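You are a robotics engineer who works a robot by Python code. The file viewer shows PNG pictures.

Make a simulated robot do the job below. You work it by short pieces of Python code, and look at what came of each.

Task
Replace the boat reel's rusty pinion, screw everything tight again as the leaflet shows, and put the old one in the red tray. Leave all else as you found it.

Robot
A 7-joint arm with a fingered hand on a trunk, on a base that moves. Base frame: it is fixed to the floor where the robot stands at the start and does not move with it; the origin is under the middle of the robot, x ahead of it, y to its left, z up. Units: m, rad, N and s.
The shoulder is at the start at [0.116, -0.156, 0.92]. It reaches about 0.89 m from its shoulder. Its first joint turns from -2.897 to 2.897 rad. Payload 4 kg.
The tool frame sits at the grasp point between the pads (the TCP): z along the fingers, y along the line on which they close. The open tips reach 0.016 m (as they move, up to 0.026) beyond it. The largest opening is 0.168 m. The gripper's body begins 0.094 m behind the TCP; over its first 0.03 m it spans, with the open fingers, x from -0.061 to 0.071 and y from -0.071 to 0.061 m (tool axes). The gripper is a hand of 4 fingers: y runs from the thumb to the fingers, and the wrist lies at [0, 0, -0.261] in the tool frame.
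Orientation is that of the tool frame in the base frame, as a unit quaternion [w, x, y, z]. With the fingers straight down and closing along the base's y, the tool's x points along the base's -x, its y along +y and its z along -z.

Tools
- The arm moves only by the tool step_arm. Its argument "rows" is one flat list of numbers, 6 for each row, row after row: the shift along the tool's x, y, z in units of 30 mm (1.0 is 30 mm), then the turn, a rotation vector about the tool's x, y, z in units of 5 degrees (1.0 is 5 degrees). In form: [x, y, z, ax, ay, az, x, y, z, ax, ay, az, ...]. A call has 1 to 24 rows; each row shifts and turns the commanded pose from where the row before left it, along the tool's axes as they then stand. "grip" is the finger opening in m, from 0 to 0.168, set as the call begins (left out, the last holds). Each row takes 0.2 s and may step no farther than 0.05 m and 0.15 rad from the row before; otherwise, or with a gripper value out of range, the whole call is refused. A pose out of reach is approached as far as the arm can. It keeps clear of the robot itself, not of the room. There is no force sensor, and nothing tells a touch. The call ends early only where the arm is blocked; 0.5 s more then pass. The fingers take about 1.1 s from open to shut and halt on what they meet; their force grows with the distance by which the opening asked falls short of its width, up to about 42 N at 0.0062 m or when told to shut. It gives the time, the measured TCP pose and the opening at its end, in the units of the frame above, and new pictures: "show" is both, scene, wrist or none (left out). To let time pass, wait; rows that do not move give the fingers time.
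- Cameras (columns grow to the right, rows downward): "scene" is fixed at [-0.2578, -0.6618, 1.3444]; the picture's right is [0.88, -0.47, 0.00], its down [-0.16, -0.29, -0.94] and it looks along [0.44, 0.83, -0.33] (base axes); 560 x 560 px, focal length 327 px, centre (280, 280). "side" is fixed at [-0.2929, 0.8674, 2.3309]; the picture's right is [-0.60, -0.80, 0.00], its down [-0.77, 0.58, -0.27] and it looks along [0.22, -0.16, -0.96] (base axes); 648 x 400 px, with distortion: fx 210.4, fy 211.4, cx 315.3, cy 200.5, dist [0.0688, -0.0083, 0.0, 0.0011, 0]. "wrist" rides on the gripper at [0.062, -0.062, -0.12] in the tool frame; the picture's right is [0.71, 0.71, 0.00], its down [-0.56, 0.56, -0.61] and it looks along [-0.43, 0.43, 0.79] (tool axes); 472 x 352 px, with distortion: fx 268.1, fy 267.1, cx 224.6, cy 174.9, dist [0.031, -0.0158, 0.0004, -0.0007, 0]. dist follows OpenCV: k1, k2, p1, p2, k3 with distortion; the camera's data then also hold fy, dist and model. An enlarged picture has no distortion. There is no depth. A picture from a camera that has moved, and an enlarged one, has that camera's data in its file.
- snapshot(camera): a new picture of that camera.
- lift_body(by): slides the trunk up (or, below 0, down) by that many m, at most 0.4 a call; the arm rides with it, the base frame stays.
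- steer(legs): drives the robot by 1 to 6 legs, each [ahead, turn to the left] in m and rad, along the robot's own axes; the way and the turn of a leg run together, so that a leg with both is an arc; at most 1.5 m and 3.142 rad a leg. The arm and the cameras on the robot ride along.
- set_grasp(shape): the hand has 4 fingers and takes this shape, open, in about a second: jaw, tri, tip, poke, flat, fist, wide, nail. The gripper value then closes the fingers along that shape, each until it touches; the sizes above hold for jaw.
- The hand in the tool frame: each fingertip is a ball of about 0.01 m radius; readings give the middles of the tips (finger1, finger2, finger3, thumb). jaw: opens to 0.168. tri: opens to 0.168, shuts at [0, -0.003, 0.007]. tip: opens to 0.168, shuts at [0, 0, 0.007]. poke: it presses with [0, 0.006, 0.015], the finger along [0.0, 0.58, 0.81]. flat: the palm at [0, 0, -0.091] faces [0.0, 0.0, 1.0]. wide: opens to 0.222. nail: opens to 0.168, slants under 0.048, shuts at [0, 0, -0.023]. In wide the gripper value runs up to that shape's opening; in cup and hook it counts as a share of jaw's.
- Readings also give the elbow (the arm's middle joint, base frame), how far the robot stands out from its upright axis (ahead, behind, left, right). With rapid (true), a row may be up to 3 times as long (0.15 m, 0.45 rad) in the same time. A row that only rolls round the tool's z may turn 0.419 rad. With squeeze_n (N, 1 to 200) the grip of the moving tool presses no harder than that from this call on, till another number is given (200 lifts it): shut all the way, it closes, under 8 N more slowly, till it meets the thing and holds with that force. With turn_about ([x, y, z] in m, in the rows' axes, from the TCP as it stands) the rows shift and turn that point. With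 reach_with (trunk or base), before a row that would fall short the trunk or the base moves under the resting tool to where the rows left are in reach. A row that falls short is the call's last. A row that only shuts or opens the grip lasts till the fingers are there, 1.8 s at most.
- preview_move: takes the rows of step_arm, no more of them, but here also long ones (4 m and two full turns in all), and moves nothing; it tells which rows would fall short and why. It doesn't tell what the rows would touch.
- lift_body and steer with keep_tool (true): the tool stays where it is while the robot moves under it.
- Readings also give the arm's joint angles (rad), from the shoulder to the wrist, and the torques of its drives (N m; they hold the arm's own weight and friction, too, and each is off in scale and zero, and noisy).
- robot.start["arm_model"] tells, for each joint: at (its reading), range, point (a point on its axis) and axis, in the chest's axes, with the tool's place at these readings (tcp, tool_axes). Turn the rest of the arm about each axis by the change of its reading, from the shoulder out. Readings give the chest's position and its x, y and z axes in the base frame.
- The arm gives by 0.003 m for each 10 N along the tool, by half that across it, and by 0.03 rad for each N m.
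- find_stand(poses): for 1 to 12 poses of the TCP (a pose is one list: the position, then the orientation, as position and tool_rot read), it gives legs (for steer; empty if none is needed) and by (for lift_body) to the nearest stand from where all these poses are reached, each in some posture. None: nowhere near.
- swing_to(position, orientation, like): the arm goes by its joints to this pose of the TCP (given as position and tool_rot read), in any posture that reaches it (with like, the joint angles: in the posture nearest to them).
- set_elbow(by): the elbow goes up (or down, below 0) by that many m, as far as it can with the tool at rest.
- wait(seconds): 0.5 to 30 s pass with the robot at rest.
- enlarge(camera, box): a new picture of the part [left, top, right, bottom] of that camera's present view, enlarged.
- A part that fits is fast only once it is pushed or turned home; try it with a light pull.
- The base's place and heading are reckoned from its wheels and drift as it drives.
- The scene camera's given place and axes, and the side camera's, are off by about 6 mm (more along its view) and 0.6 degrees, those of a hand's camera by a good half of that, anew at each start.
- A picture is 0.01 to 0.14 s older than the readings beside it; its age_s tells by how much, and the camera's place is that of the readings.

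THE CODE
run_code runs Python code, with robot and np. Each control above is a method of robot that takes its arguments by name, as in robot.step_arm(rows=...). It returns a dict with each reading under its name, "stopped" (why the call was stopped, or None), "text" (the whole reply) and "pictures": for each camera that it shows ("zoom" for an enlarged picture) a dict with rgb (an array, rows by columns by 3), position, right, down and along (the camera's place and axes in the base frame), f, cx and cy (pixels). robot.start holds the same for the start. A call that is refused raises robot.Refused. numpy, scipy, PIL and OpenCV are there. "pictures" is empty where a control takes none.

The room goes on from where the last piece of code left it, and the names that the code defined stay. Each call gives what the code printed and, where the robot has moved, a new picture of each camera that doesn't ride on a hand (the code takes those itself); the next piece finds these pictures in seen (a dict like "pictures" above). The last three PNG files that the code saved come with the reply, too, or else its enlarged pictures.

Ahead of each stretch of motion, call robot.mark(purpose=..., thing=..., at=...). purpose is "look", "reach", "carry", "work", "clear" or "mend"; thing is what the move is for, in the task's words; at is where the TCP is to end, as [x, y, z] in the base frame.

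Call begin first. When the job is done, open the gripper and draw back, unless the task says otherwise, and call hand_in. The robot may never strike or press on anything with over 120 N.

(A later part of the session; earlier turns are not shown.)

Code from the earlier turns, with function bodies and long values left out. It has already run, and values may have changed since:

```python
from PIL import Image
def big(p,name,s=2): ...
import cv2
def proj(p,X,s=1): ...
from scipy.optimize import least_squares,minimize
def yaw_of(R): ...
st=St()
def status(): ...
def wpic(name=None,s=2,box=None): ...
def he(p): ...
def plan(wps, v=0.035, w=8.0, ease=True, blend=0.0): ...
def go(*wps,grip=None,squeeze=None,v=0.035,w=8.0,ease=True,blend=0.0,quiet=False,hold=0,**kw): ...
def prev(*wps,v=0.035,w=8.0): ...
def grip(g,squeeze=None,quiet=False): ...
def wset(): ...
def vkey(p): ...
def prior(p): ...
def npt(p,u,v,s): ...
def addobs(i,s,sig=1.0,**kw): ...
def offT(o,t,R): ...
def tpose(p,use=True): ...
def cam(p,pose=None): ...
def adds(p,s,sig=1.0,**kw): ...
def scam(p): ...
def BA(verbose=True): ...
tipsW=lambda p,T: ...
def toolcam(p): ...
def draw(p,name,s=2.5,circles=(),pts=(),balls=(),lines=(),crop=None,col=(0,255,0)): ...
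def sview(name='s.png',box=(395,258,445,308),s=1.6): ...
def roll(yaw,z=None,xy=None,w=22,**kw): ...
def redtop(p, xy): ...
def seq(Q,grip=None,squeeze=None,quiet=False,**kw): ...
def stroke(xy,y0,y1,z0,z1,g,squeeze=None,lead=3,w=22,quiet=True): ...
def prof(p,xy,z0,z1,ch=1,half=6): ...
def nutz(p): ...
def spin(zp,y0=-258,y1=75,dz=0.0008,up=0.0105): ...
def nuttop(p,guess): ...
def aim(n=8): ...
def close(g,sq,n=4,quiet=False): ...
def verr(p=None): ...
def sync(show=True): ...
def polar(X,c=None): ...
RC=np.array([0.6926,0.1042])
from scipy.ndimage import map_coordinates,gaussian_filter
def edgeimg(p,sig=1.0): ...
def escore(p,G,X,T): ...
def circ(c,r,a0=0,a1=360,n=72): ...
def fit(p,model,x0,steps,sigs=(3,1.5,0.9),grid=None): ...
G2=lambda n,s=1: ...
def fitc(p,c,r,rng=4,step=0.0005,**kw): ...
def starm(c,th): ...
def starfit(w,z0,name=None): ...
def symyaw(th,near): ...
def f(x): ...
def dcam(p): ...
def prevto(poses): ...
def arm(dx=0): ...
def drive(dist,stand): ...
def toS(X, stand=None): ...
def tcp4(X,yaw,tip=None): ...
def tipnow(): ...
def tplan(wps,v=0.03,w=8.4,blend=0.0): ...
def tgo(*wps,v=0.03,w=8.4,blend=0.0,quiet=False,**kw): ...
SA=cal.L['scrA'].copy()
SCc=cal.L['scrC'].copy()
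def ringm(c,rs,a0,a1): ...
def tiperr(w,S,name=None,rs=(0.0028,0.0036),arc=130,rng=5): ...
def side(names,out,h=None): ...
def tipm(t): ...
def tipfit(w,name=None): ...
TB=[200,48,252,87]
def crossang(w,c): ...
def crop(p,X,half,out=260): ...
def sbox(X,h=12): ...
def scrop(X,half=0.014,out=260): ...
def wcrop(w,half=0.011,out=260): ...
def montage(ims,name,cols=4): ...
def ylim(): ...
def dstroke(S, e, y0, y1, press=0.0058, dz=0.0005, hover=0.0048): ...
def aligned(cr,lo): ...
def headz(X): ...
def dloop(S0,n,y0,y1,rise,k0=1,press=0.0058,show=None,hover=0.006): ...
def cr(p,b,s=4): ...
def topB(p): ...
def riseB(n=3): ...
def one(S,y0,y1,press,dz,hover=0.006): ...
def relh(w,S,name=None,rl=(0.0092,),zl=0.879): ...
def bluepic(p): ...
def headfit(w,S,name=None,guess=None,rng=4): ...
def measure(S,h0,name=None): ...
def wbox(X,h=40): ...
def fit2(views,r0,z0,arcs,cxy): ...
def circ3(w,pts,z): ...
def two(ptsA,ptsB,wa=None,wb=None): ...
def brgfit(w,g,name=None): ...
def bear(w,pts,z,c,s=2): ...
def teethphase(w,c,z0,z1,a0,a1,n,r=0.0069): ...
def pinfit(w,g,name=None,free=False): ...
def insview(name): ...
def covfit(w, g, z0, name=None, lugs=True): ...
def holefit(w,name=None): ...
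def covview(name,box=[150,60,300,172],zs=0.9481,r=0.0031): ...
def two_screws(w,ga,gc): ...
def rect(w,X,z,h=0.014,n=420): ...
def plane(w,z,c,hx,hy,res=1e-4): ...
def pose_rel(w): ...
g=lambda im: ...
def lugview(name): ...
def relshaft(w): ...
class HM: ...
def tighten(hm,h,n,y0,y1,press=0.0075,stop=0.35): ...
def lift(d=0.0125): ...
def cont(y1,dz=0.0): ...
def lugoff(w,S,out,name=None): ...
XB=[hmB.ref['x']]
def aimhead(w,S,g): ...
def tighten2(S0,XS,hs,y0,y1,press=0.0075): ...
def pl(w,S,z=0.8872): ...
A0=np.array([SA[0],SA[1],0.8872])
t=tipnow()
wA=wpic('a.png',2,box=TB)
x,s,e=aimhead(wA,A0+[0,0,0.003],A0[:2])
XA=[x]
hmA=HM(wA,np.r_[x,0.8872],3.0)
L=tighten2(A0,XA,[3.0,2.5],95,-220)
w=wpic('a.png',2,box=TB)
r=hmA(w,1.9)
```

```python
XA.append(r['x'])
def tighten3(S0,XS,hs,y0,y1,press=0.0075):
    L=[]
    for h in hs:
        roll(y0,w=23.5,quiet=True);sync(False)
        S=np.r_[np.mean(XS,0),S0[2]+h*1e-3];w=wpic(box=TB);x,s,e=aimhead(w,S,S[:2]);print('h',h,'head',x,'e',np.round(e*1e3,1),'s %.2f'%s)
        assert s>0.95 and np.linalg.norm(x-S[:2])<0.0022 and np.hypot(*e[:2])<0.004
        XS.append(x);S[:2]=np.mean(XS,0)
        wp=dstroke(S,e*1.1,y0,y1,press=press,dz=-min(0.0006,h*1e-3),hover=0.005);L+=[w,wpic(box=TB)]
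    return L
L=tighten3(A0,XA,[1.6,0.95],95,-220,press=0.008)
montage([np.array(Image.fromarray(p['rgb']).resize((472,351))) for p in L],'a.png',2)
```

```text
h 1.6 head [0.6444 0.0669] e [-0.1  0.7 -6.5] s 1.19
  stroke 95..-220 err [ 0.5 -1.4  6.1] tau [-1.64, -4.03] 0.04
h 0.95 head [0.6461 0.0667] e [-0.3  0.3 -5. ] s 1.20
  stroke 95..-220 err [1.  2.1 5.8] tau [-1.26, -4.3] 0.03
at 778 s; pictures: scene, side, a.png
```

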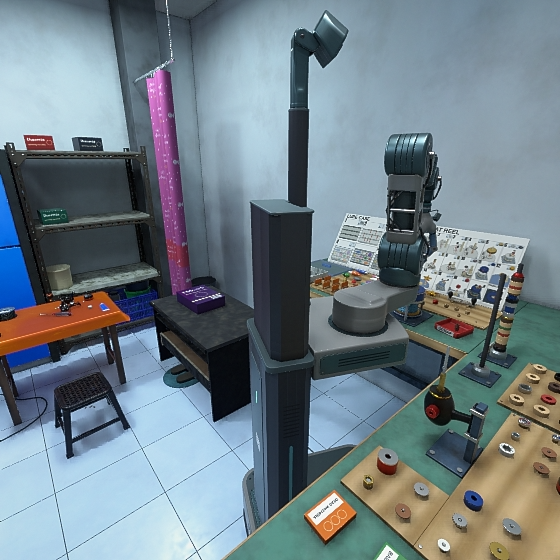

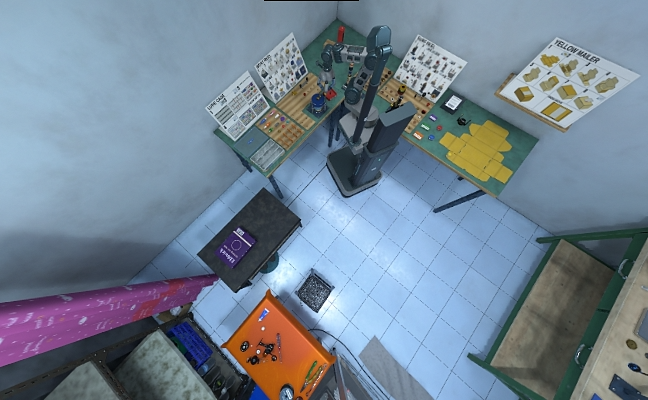

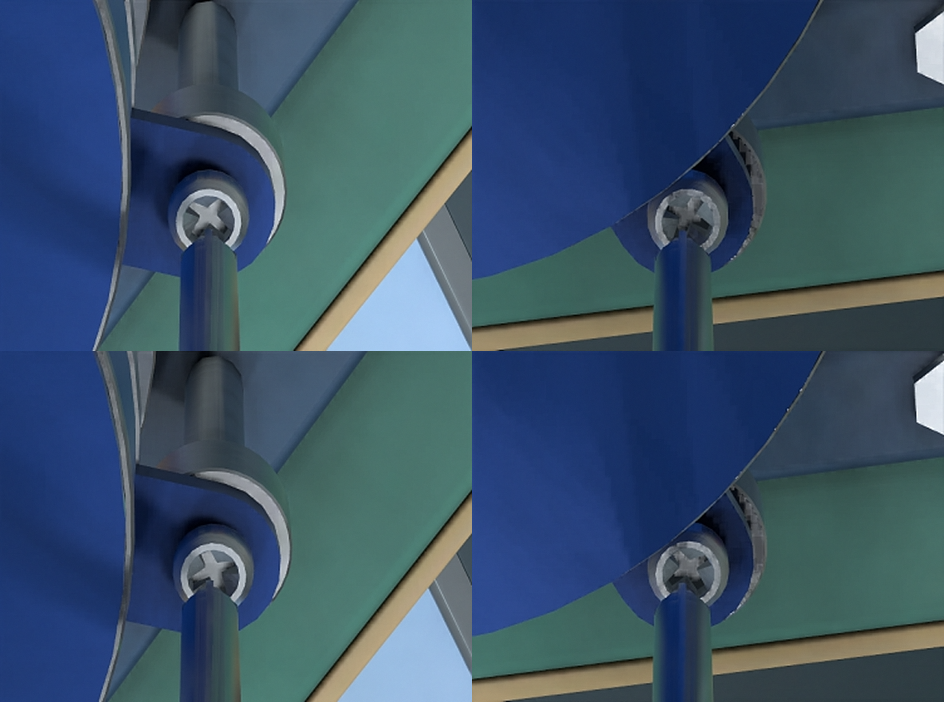

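```python
L=tighten3(A0,XA,[0.3],95,-220,press=0.0108)
roll(-7,w=23.5,quiet=True);sync(False)
wA1=wpic('b.png',2,box=TB);r=hmA(wA1,0.1)
montage([np.array(Image.fromarray(p['rgb']).resize((472,351))) for p in L],'a.png',2)
```

```text
h 0.3 head [0.6447 0.0671] e [-0.4  0.9 -5.7] s 1.19
  stroke 95..-220 err [ 0.2 -0.4  6.4] tau [-0.72, -2.76] -0.02
h -0.26 e [-0.2  1.7 -5.5] scores 1.76 0.986
at 790 s; pictures: scene, side, b.png, a.png
```

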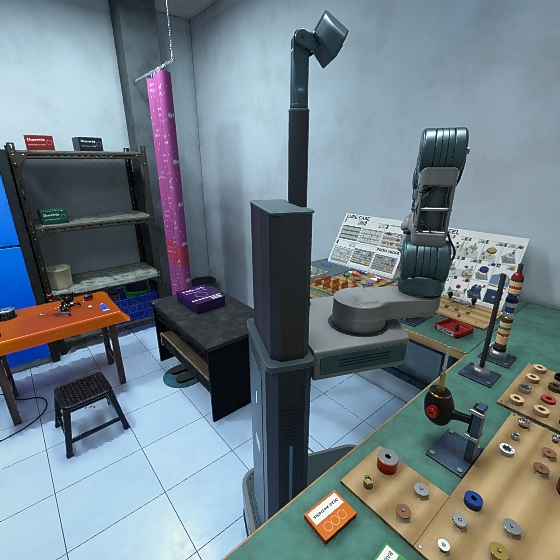

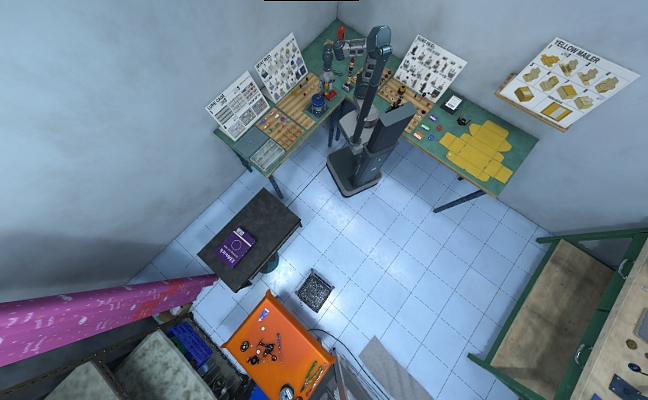

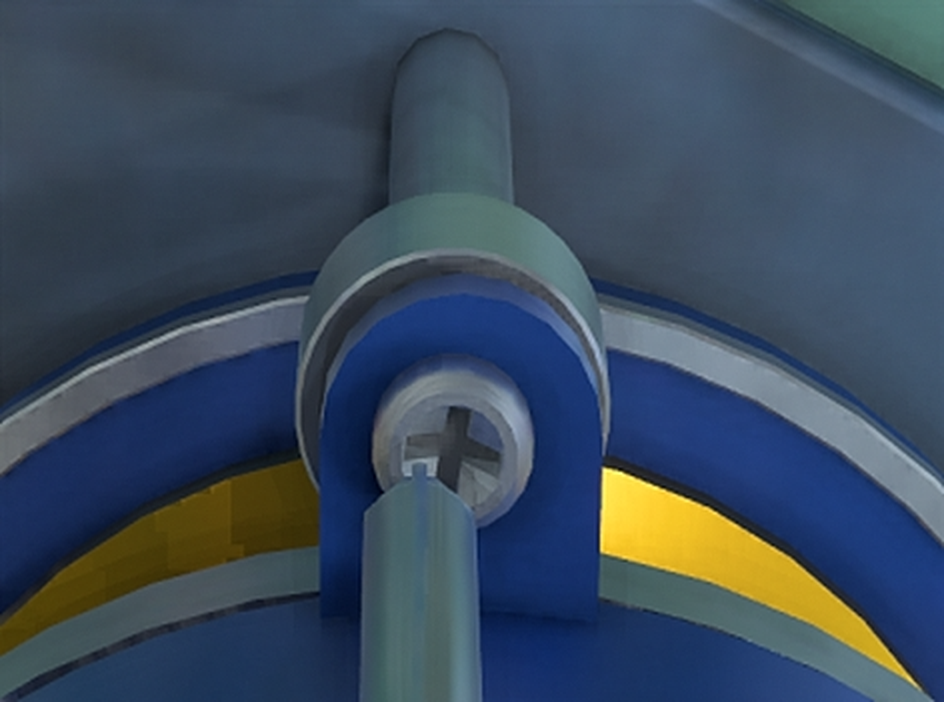

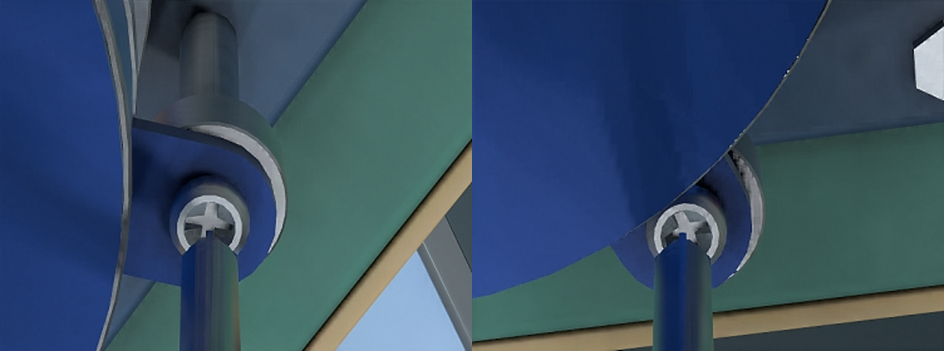

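```python
S=np.r_[np.mean(XA,0),0.8870];x,s,e=aimhead(wA1,S,S[:2]);print(x,s,e*1e3)
wp=dstroke(S,e*1.1,-9,-90,press=0.012,dz=0.0,hover=0.005)
wA2=wpic(box=TB)
montage([pl(wA1,S),pl(wA2,S)],'a.png',2);big(wA2,'b.png',2)
```

```text
[0.6442 0.0671] 1.8152985446917296 [-0.1618  1.7161 -5.4958]
  stroke -9..-90 err [1.  1.2 9.3] tau [-1.44, -2.14] 0.02
at 794 s; pictures: scene, side, a.png, b.png
```

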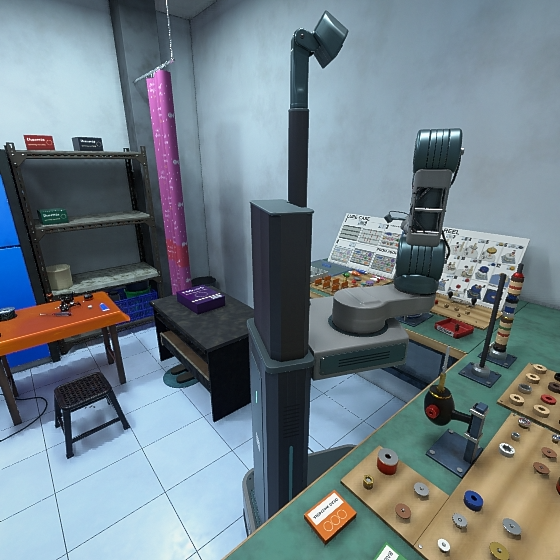

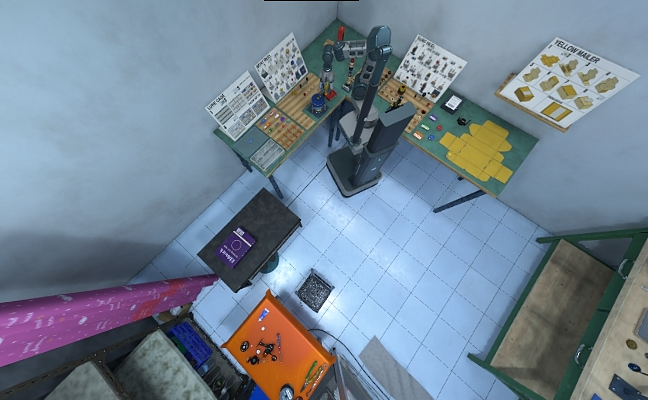

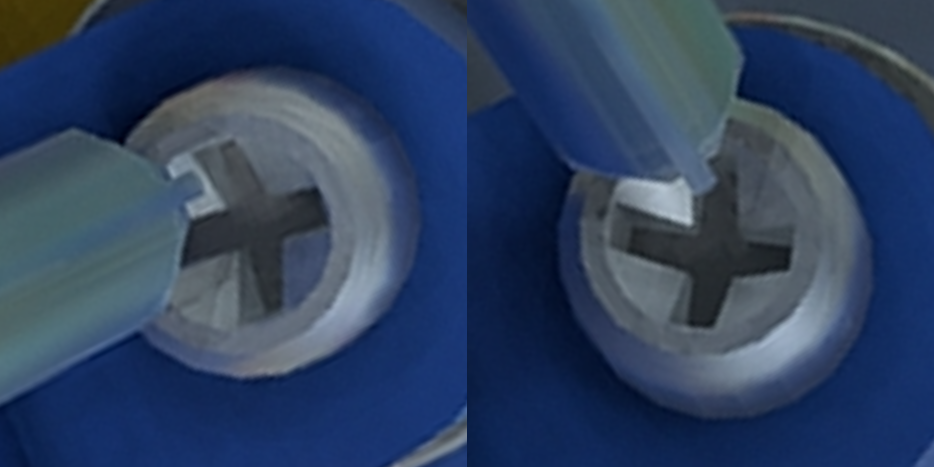

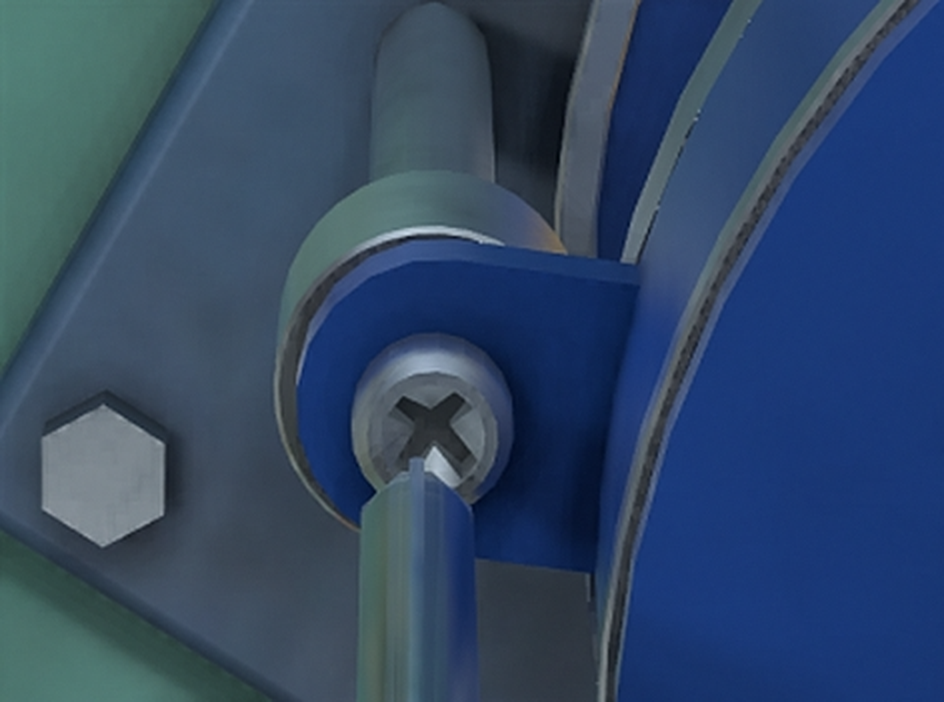

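```python
sync(False);x,s,e=aimhead(wA2,S,S[:2]);print(x,s,e*1e3)
wp=dstroke(S,e*1.1,-92,-180,press=0.0125,dz=0.0,hover=0.0055)
wA3=wpic(box=TB)
montage([pl(wA2,S),plane(wA3,0.8867,x,0.007,0.007,3e-5)],'a.png',2);big(wA3,'b.png',2);big(wp,'c.png',2)
```

```text
[0.6459 0.0669] 1.2686413566955344 [ 0.229   0.2283 -5.8231]
  stroke -92..-180 err [0.2 0.6 9.1] tau [0.1, -0.82] 0.0
at 797 s; pictures: scene, side, a.png, b.png, c.png
```

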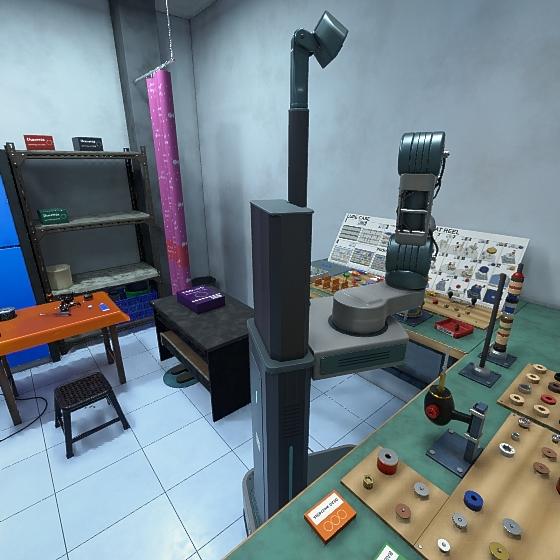

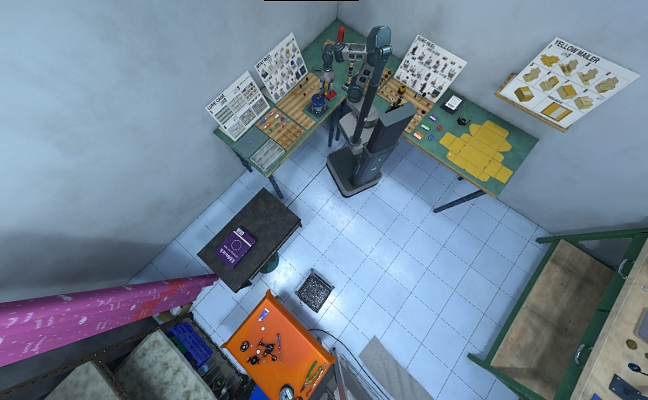

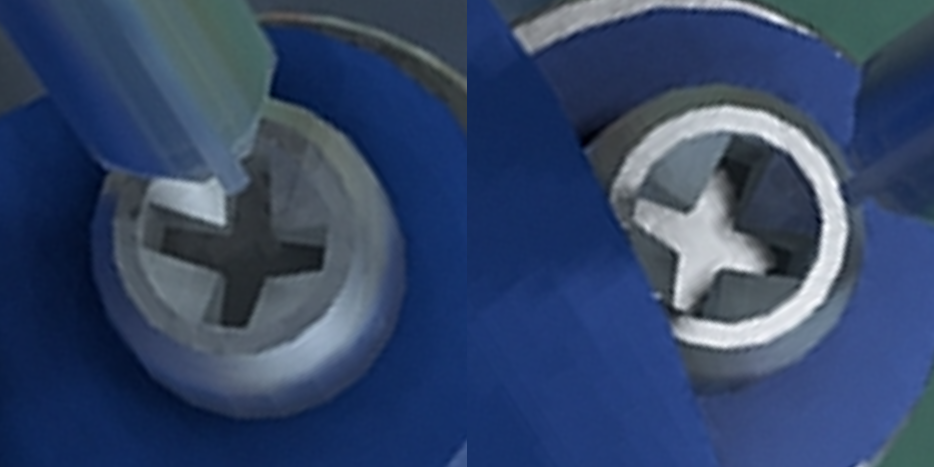

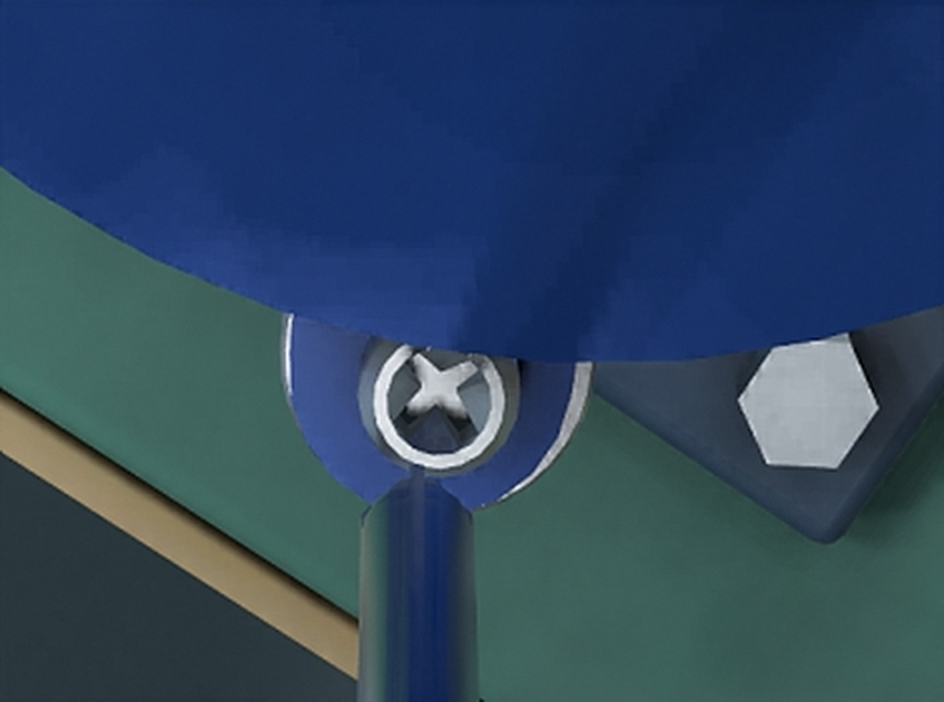

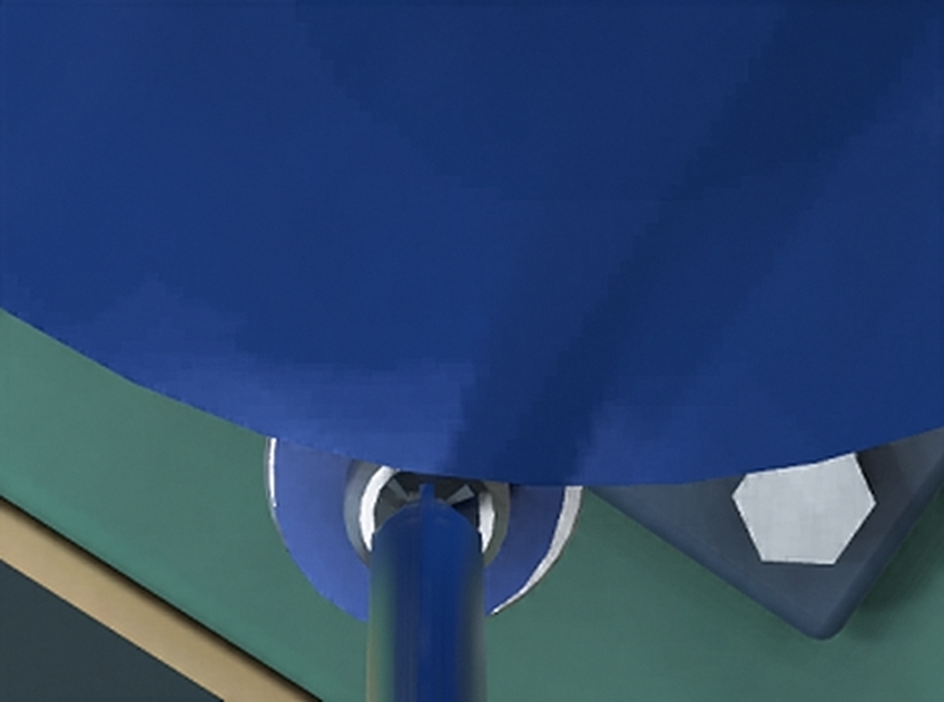

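```python
Ss={'A':np.r_[np.mean(XA,0),0.8872],'B':np.r_[np.mean(XB,0),0.8872],'C':np.array(SCc)}
rows=[]
for i,p in enumerate(st.W):
    if p.get('box') is None: continue
    try: c=cam(p)
    except Exception as ex: continue
    for k,S_ in Ss.items():
        u=proj(c,S_);H,Wd=p['rgb'].shape[:2]
        if 30<u[0]<Wd-30 and 30<u[1]<H-30 and np.dot(S_-c['position'],c['along'])>0 and p['box'][2]-p['box'][0]<130:
            rows.append((i,k,p['stand'],round(yaw_of(p['cR'])),round(float(p['cp'][2]),3),p['box'][2]-p['box'][0]))
for k in 'ABC': print(k,[(r[0],r[2],r[3],r[4],r[5]) for r in rows if r[1]==k])
```

```text
A [(74, 3, 147, 1.041, 50), (75, 3, 147, 1.034, 50), (76, 3, 147, 1.025, 50), (77, 3, -150, 1.024, 50), (78, 3, 57, 1.026, 50), (79, 3, 57, 1.037, 50), (80, 3, 147, 1.037, 52), (81, 3, 49, 1.026, 52), (82, 3, 49, 1.037, 52), (83, 3, 129, 1.037, 52), (84, 3, 23, 1.027, 52), (85, 3, 23, 1.037, 52), (86, 3, 105, 1.036, 52), (87, 3, 75, 1.028, 52), (88, 3, 75, 1.039, 52), (89, 3, 105, 1.039, 52), (90, 3, 75, 1.029, 52), (91, 3, 75, 1.04, 52), (92, 3, 105, 1.039, 52), (93, 3, 72, 1.028, 52), (94, 3, 72, 1.04, 52), (95, 3, 105, 1.039, 52), (96, 3, 72, 1.029, 52), (97, 3, 72, 1.041, 52), (290, 7, -7, 1.041, 52), (291, 7, 95, 1.041, 52), (292, 7, 140, 1.025, 52), (293, 7, 140, 1.038, 52), (294, 7, 95, 1.038, 52), (295, 7, 140, 1.025, 52), (296, 7, 140, 1.037, 52), (297, 7, -7, 1.038, 52), (298, 7, 95, 1.038, 52), (299, 7, 140, 1.023, 52), (300, 7, 140, 1.036, 52), (301, 7, 95, 1.037, 52), (302, 7, 140, 1.023, 52), (303, 7, 140, 1.036, 52), (304, 7, 95, 1.036, 52), (305, 7, 140, 1.019, 52), (306, 7, 140, 1.035, 52), (307, 7, -7, 1.036, 52), (308, 7, -90, 1.018, 52), (309, 7, -90, 1.035, 52), (310, 7, -180, 1.018, 52), (311, 7, -180, 1.036, 52)]
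B [(98, 3, -25, 1.045, 120), (99, 3, 123, 1.045, 52), (100, 3, 123, 1.045, 52), (101, 3, 123, 1.036, 52), (102, 3, 88, 1.025, 52), (103, 3, 88, 1.037, 52), (104, 3, 173, 1.037, 52), (105, 3, 88, 1.026, 52), (106, 3, 88, 1.038, 52), (107, 3, 173, 1.037, 52), (108, 3, 88, 1.027, 52), (109, 3, 88, 1.039, 52), (110, 3, 173, 1.038, 52), (111, 3, 88, 1.027, 52), (112, 3, 88, 1.039, 52), (113, 3, 123, 1.039, 52), (114, 3, 90, 1.025, 52), (115, 3, 90, 1.038, 52), (116, 3, 123, 1.037, 52), (117, 3, 90, 1.026, 52), (118, 3, 90, 1.038, 52), (119, 3, 123, 1.038, 52), (120, 3, 90, 1.026, 52), (121, 3, 90, 1.039, 52), (122, 3, -130, 1.038, 52), (123, 3, 90, 1.027, 52), (124, 3, 90, 1.039, 52), (235, 5, -33, 1.0, 60), (265, 7, -130, 1.042, 52), (266, 7, 98, 1.039, 52), (267, 7, 146, 1.025, 52), (268, 7, 146, 1.038, 52), (269, 7, 98, 1.038, 52), (270, 7, 146, 1.025, 52), (271, 7, 146, 1.037, 52), (272, 7, -130, 1.037, 52), (273, 7, 98, 1.038, 52), (274, 7, 146, 1.024, 52), (275, 7, 146, 1.036, 52), (276, 7, 98, 1.037, 52), (277, 7, 146, 1.023, 52), (278, 7, 146, 1.036, 52), (279, 7, 98, 1.036, 52), (280, 7, 146, 1.019, 52), (281, 7, 146, 1.035, 52), (282, 7, -130, 1.035, 52), (283, 7, -130, 1.035, 52), (285, 7, 150, 1.019, 52), (286, 7, 150, 1.035, 52), (287, 7, -128, 1.035, 52), (288, 7, 150, 1.018, 52), (289, 7, 150, 1.035, 52)]
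C [(125, 3, 108, 1.041, 52), (126, 3, 108, 1.036, 52), (127, 3, 78, 1.024, 52), (128, 3, 108, 1.036, 52), (129, 3, 108, 1.036, 52), (130, 3, 78, 1.024, 52), (131, 3, 108, 1.036, 52), (132, 3, 78, 1.024, 52), (133, 3, 108, 1.037, 52), (134, 3, 78, 1.025, 52), (135, 3, 108, 1.038, 52), (136, 3, 108, 1.038, 52), (137, 3, 78, 1.026, 52), (138, 3, 78, 1.039, 52), (139, 3, -90, 1.038, 52), (140, 3, 78, 1.026, 52), (141, 3, 78, 1.039, 52), (198, 5, -74, 0.946, 110), (244, 7, 85, 1.046, 52), (245, 7, 85, 1.046, 52), (246, 7, 90, 1.039, 52), (247, 7, 132, 1.026, 52), (248, 7, 90, 1.039, 52), (249, 7, 90, 1.039, 52), (250, 7, 90, 1.039, 52), (251, 7, 90, 1.039, 52), (252, 7, 132, 1.025, 52), (253, 7, 85, 1.038, 52), (254, 7, 132, 1.025, 52), (255, 7, 85, 1.037, 52), (256, 7, 132, 1.024, 52), (257, 7, 85, 1.037, 52), (258, 7, 132, 1.023, 52), (259, 7, -5, 1.036, 52), (260, 7, -65, 1.022, 52), (261, 7, -125, 1.022, 52), (262, 7, 175, 1.022, 52), (263, 7, 132, 1.019, 52), (264, 7, 132, 1.035, 52)]
at 797 s; pictures: none, as the robot has not moved
```

```python
def plv(i,k,h=0.013,res=5.5e-5):
    w=st.W[i];S_=Ss[k];x,s,e=aimhead(w,S_,S_[:2]);im=plane(w,0.8867,x,h,h,res).copy();cv2.putText(im,'%s %d'%(k,i),(5,25),0,0.8,(255,255,0),2);return im
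montage([plv(75,'A'),plv(306,'A'),plv(309,'A'),plv(101,'B'),plv(279,'B'),plv(289,'B'),plv(126,'C'),plv(259,'C'),plv(264,'C')],'a.png',3)
```

```text
at 797 s; pictures: a.png
```

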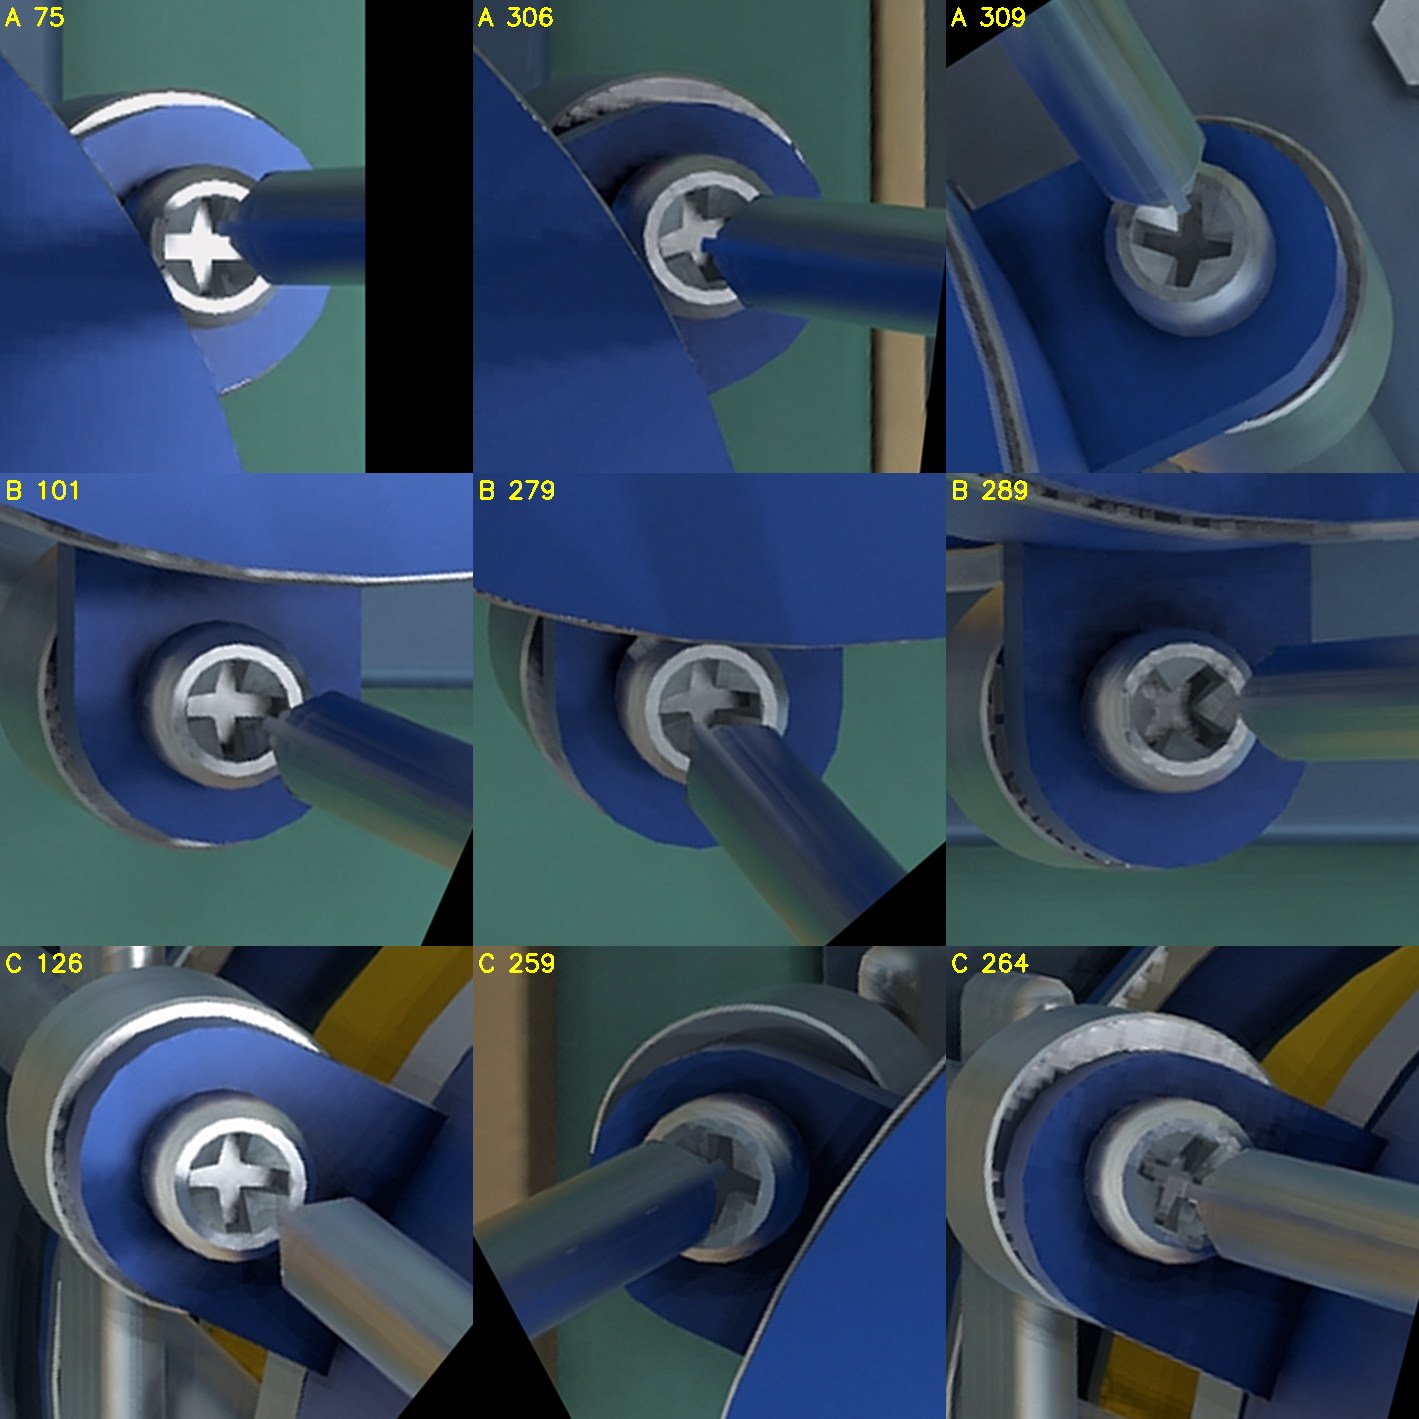

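```python
OUT={'A':218.,'B':102.,'C':-13.5}
def rectl(i,k,z,c=None,h=0.012,res=3e-5):
    w=st.W[i];p=cam(w);S_=Ss[k]
    if c is None: c=aimhead(w,S_,S_[:2])[0]
    a=np.radians(OUT[k]);ey=-np.array([np.cos(a),np.sin(a)]);ex=np.array([np.sin(a),-np.cos(a)])
    g=np.arange(-h,h,res);P_=np.array(c)[None,None,:2]+g[None,:,None]*ex+g[:,None,None]*ey;P_=np.dstack([P_,np.full(P_.shape[:2],z)])-p['position']
    d=P_@p['along'];u=(P_@p['right'])/d*p['f']+p['cx'];v=(P_@p['down'])/d*p.get('fy',p['f'])+p['cy']
    cc=(p['position'][:2]-c)/(p['position'][2]-z)
    return cv2.remap(p['rgb'],u.astype(np.float32),v.astype(np.float32),cv2.INTER_CUBIC),np.array([cc@ex,cc@ey])
ims=[]
for i,k in [(101,'B'),(289,'B'),(126,'C'),(309,'A')]:
    im,kk=rectl(i,k,0.8835);print(i,k,kk);ims.append(im)
montage(ims,'a.png',2)
```

```text
101 B [0.278  0.1224]
289 B [ 0.3061 -0.0155]
126 C [ 0.0706 -0.294 ]
309 A [ 0.306  -0.0368]
at 797 s; pictures: a.png
```

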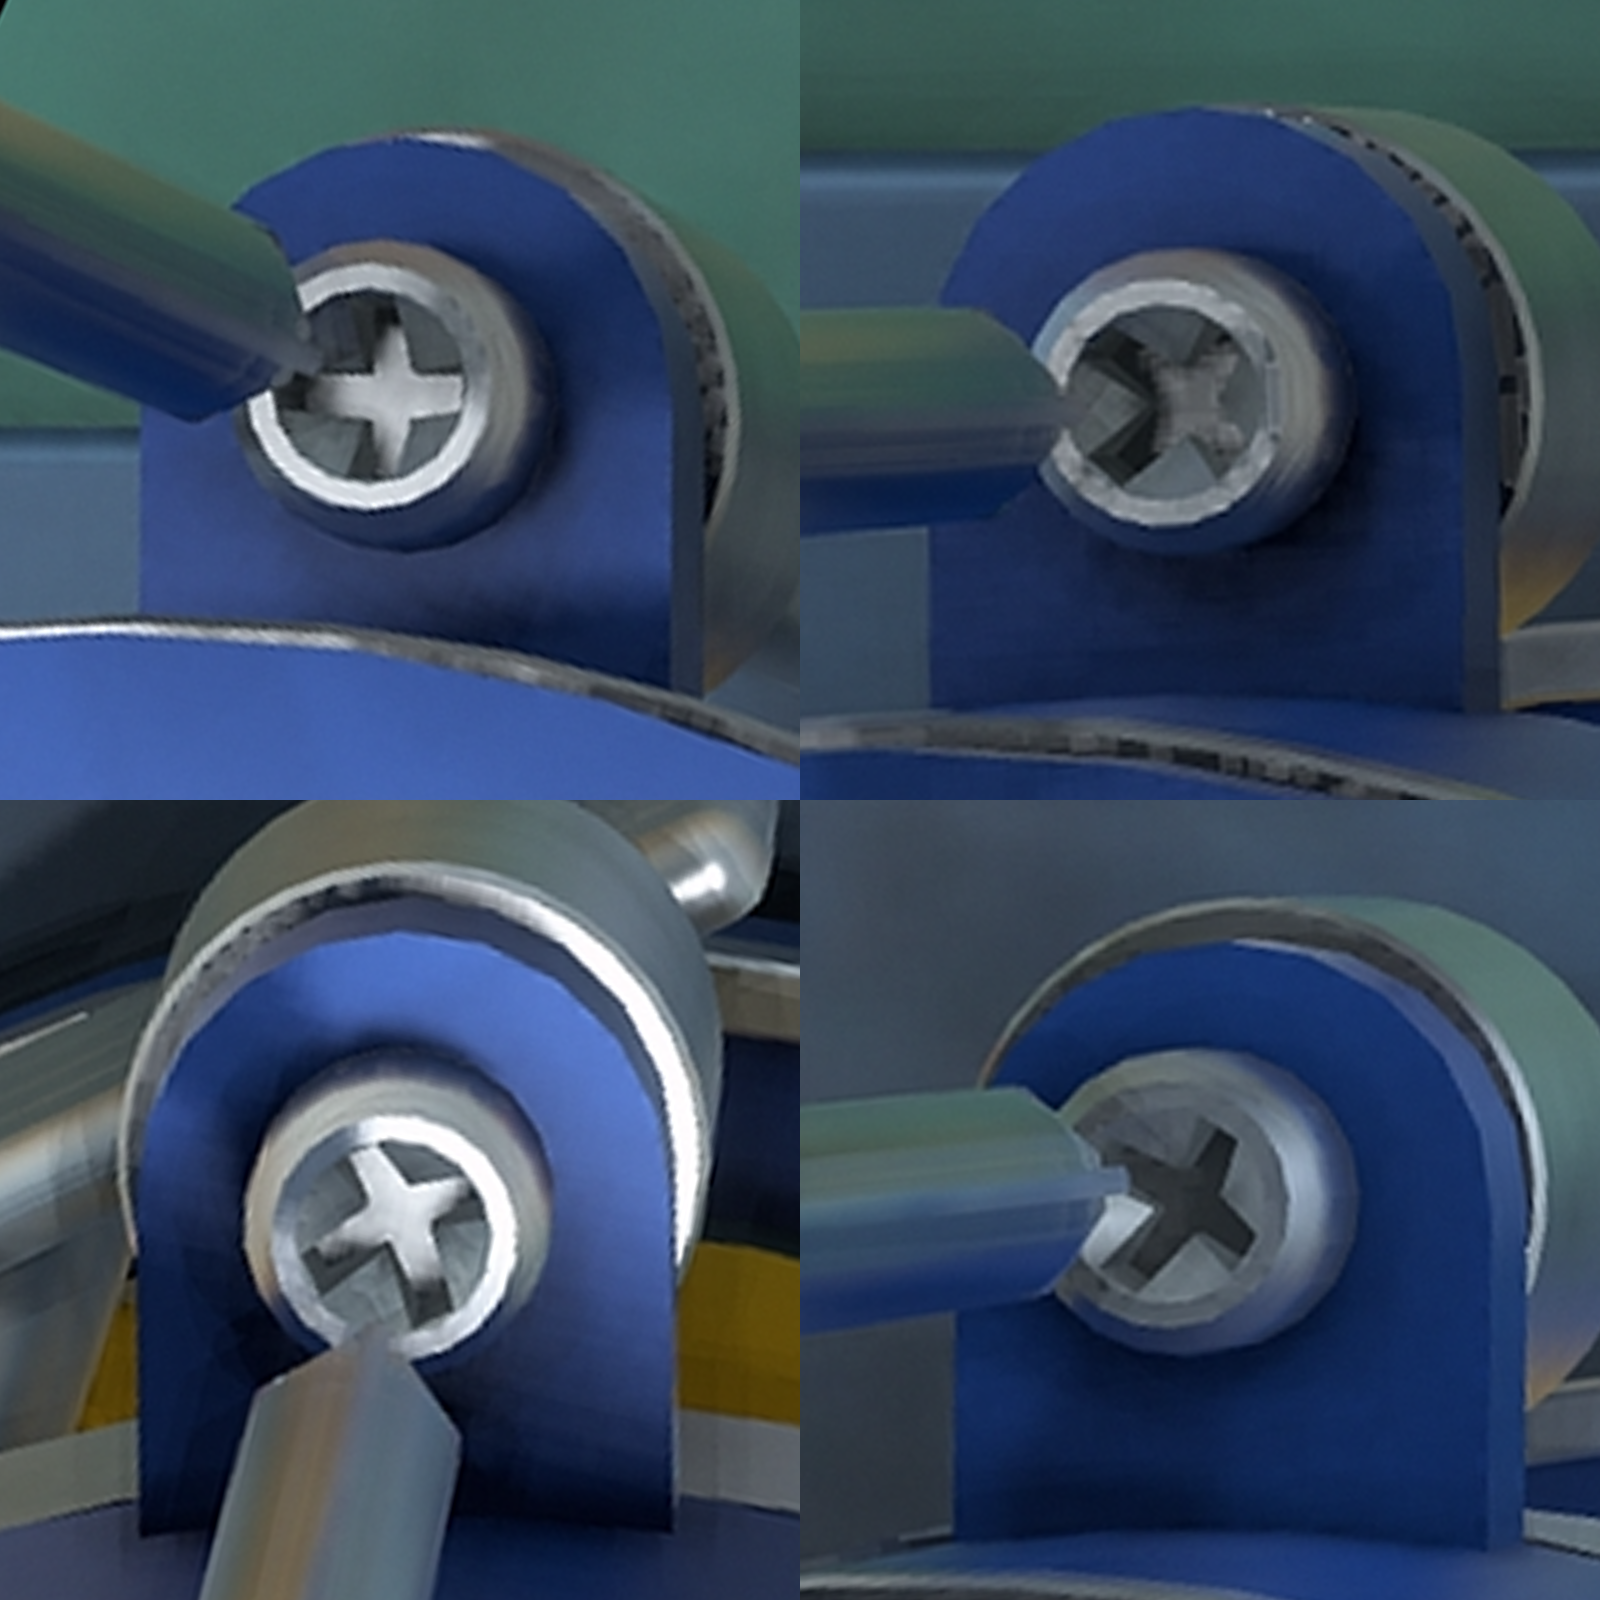

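```python
def rectc(i,k,z,c=None,h=0.012,res=3e-5):
    w=st.W[i];p=cam(w);S_=Ss[k]
    if c is None: c=aimhead(w,S_,S_[:2])[0]
    d0=p['position'][:2]-c;a=np.arctan2(d0[1],d0[0]);ey=-np.array([np.cos(a),np.sin(a)]);ex=np.array([np.sin(a),-np.cos(a)])
    g=np.arange(-h,h,res);P_=np.array(c)[None,None,:2]+g[None,:,None]*ex+g[:,None,None]*ey;P_=np.dstack([P_,np.full(P_.shape[:2],z)])-p['position']
    d=P_@p['along'];u=(P_@p['right'])/d*p['f']+p['cx'];v=(P_@p['down'])/d*p.get('fy',p['f'])+p['cy']
    return cv2.remap(p['rgb'],u.astype(np.float32),v.astype(np.float32),cv2.INTER_CUBIC),np.linalg.norm(d0)/(p['position'][2]-z)
def hcup(i,k,show=False):
    w=st.W[i];p=cam(w);S_=Ss[k];c=aimhead(w,S_,S_[:2])[0];d0=p['position'][:2]-c;b=np.degrees(np.arctan2(d0[1],d0[0]));u=d0/np.linalg.norm(d0)
    t,s1=fit(p,lambda y:ringm([y[0],y[1],0.8872],(0.00288,0.00362),b-130,b+130),c,[2e-4,2e-4],grid=G2(4),sigs=(1.5,1,0.8))
    o=OUT[k];rel=(b-o+180)%360-180;a0,a1=max(rel-75,-95)+o,min(rel+75,95)+o
    im=gaussian_filter(np.sqrt(p['rgb'][...,0].astype(float)),0.8)
    def sc(y):
        X=lambda r:circ([y[0],y[1],0.879],r,a0,a1,80)[0]
        f=lambda r:map_coordinates(im,proj(p,X(r))[:,::-1].T,order=1)
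        return -np.mean(np.clip(f(RC)-0.5*f(RC-0.0003)-0.5*f(RC+0.0003),-0.3,1.5))
    v=np.array([-u[1],u[0]]);gs=[t+a*u for a in np.arange(-1.5e-3,1.5e-3,2e-5)];g=min(gs,key=sc)
    r=minimize(lambda y:sc(g+y*1e-4),[0,0],method='Nelder-Mead',options=dict(initial_simplex=[[0,0],[1,0],[0,1]],xatol=0.01));g2=g+r.x*1e-4
    kk=np.linalg.norm(d0)/(p['position'][2]-0.8872)
    print(i,k,'rel %4.0f'%rel,'h %.2f'%(-(t-g)@u/kk*1e3),'h2 %.2f'%(-(t-g2)@u/kk*1e3),'lat %.2f'%((t-g2)@v*1e3),'s %.2f %.2f'%(s1,-r.fun))
    if show: draw(p,show,2,circles=[(np.r_[t,0.8872],0.00288),(np.r_[t,0.8872],0.00362),(np.r_[g2,0.879],RC)])
RC=0.0088
for i,k in [(99,'B'),(101,'B'),(125,'C'),(126,'C'),(282,'B'),(286,'B'),(287,'B'),(289,'B'),(307,'A'),(309,'A'),(259,'C'),(264,'C'),(290,'A'),(297,'A'),(265,'B')]: hcup(i,k,{126:'a.png',289:'b.png',309:'c.png'}.get(i))
```

```text
99 B rel -113 h 0.07 h2 0.09 lat 0.00 s 1.89 1.40
101 B rel -114 h 0.13 h2 0.31 lat 0.04 s 1.58 1.38
125 C rel  -14 h -0.58 h2 -0.66 lat -0.23 s 1.61 1.39
126 C rel  -14 h -0.59 h2 -0.64 lat -0.22 s 1.47 1.41
282 B rel   -7 h 0.06 h2 0.03 lat -0.09 s 0.97 1.50
286 B rel  -86 h 0.45 h2 -0.09 lat -0.13 s 1.33 1.33
287 B rel   -6 h 0.26 h2 0.10 lat -0.12 s 1.00 1.50
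289 B rel  -87 h 0.26 h2 -0.22 lat -0.15 s 1.27 1.25
307 A rel    1 h -2.01 h2 -3.36 lat 0.44 s 0.72 0.46
309 A rel  -83 h 0.32 h2 0.34 lat -0.00 s 0.88 1.16
259 C rel -127 h -0.26 h2 -0.26 lat -0.00 s 0.95 1.50
264 C rel   11 h -4.80 h2 -5.03 lat -0.03 s 0.89 0.44
290 A rel   -1 h -1.80 h2 -1.77 lat 0.03 s 0.71 0.77
297 A rel   -1 h 1.81 h2 1.79 lat 0.04 s 0.83 1.33
265 B rel   -6 h 3.38 h2 3.36 lat -0.06 s 0.94 1.50
at 797 s; pictures: a.png, b.png, c.png
```

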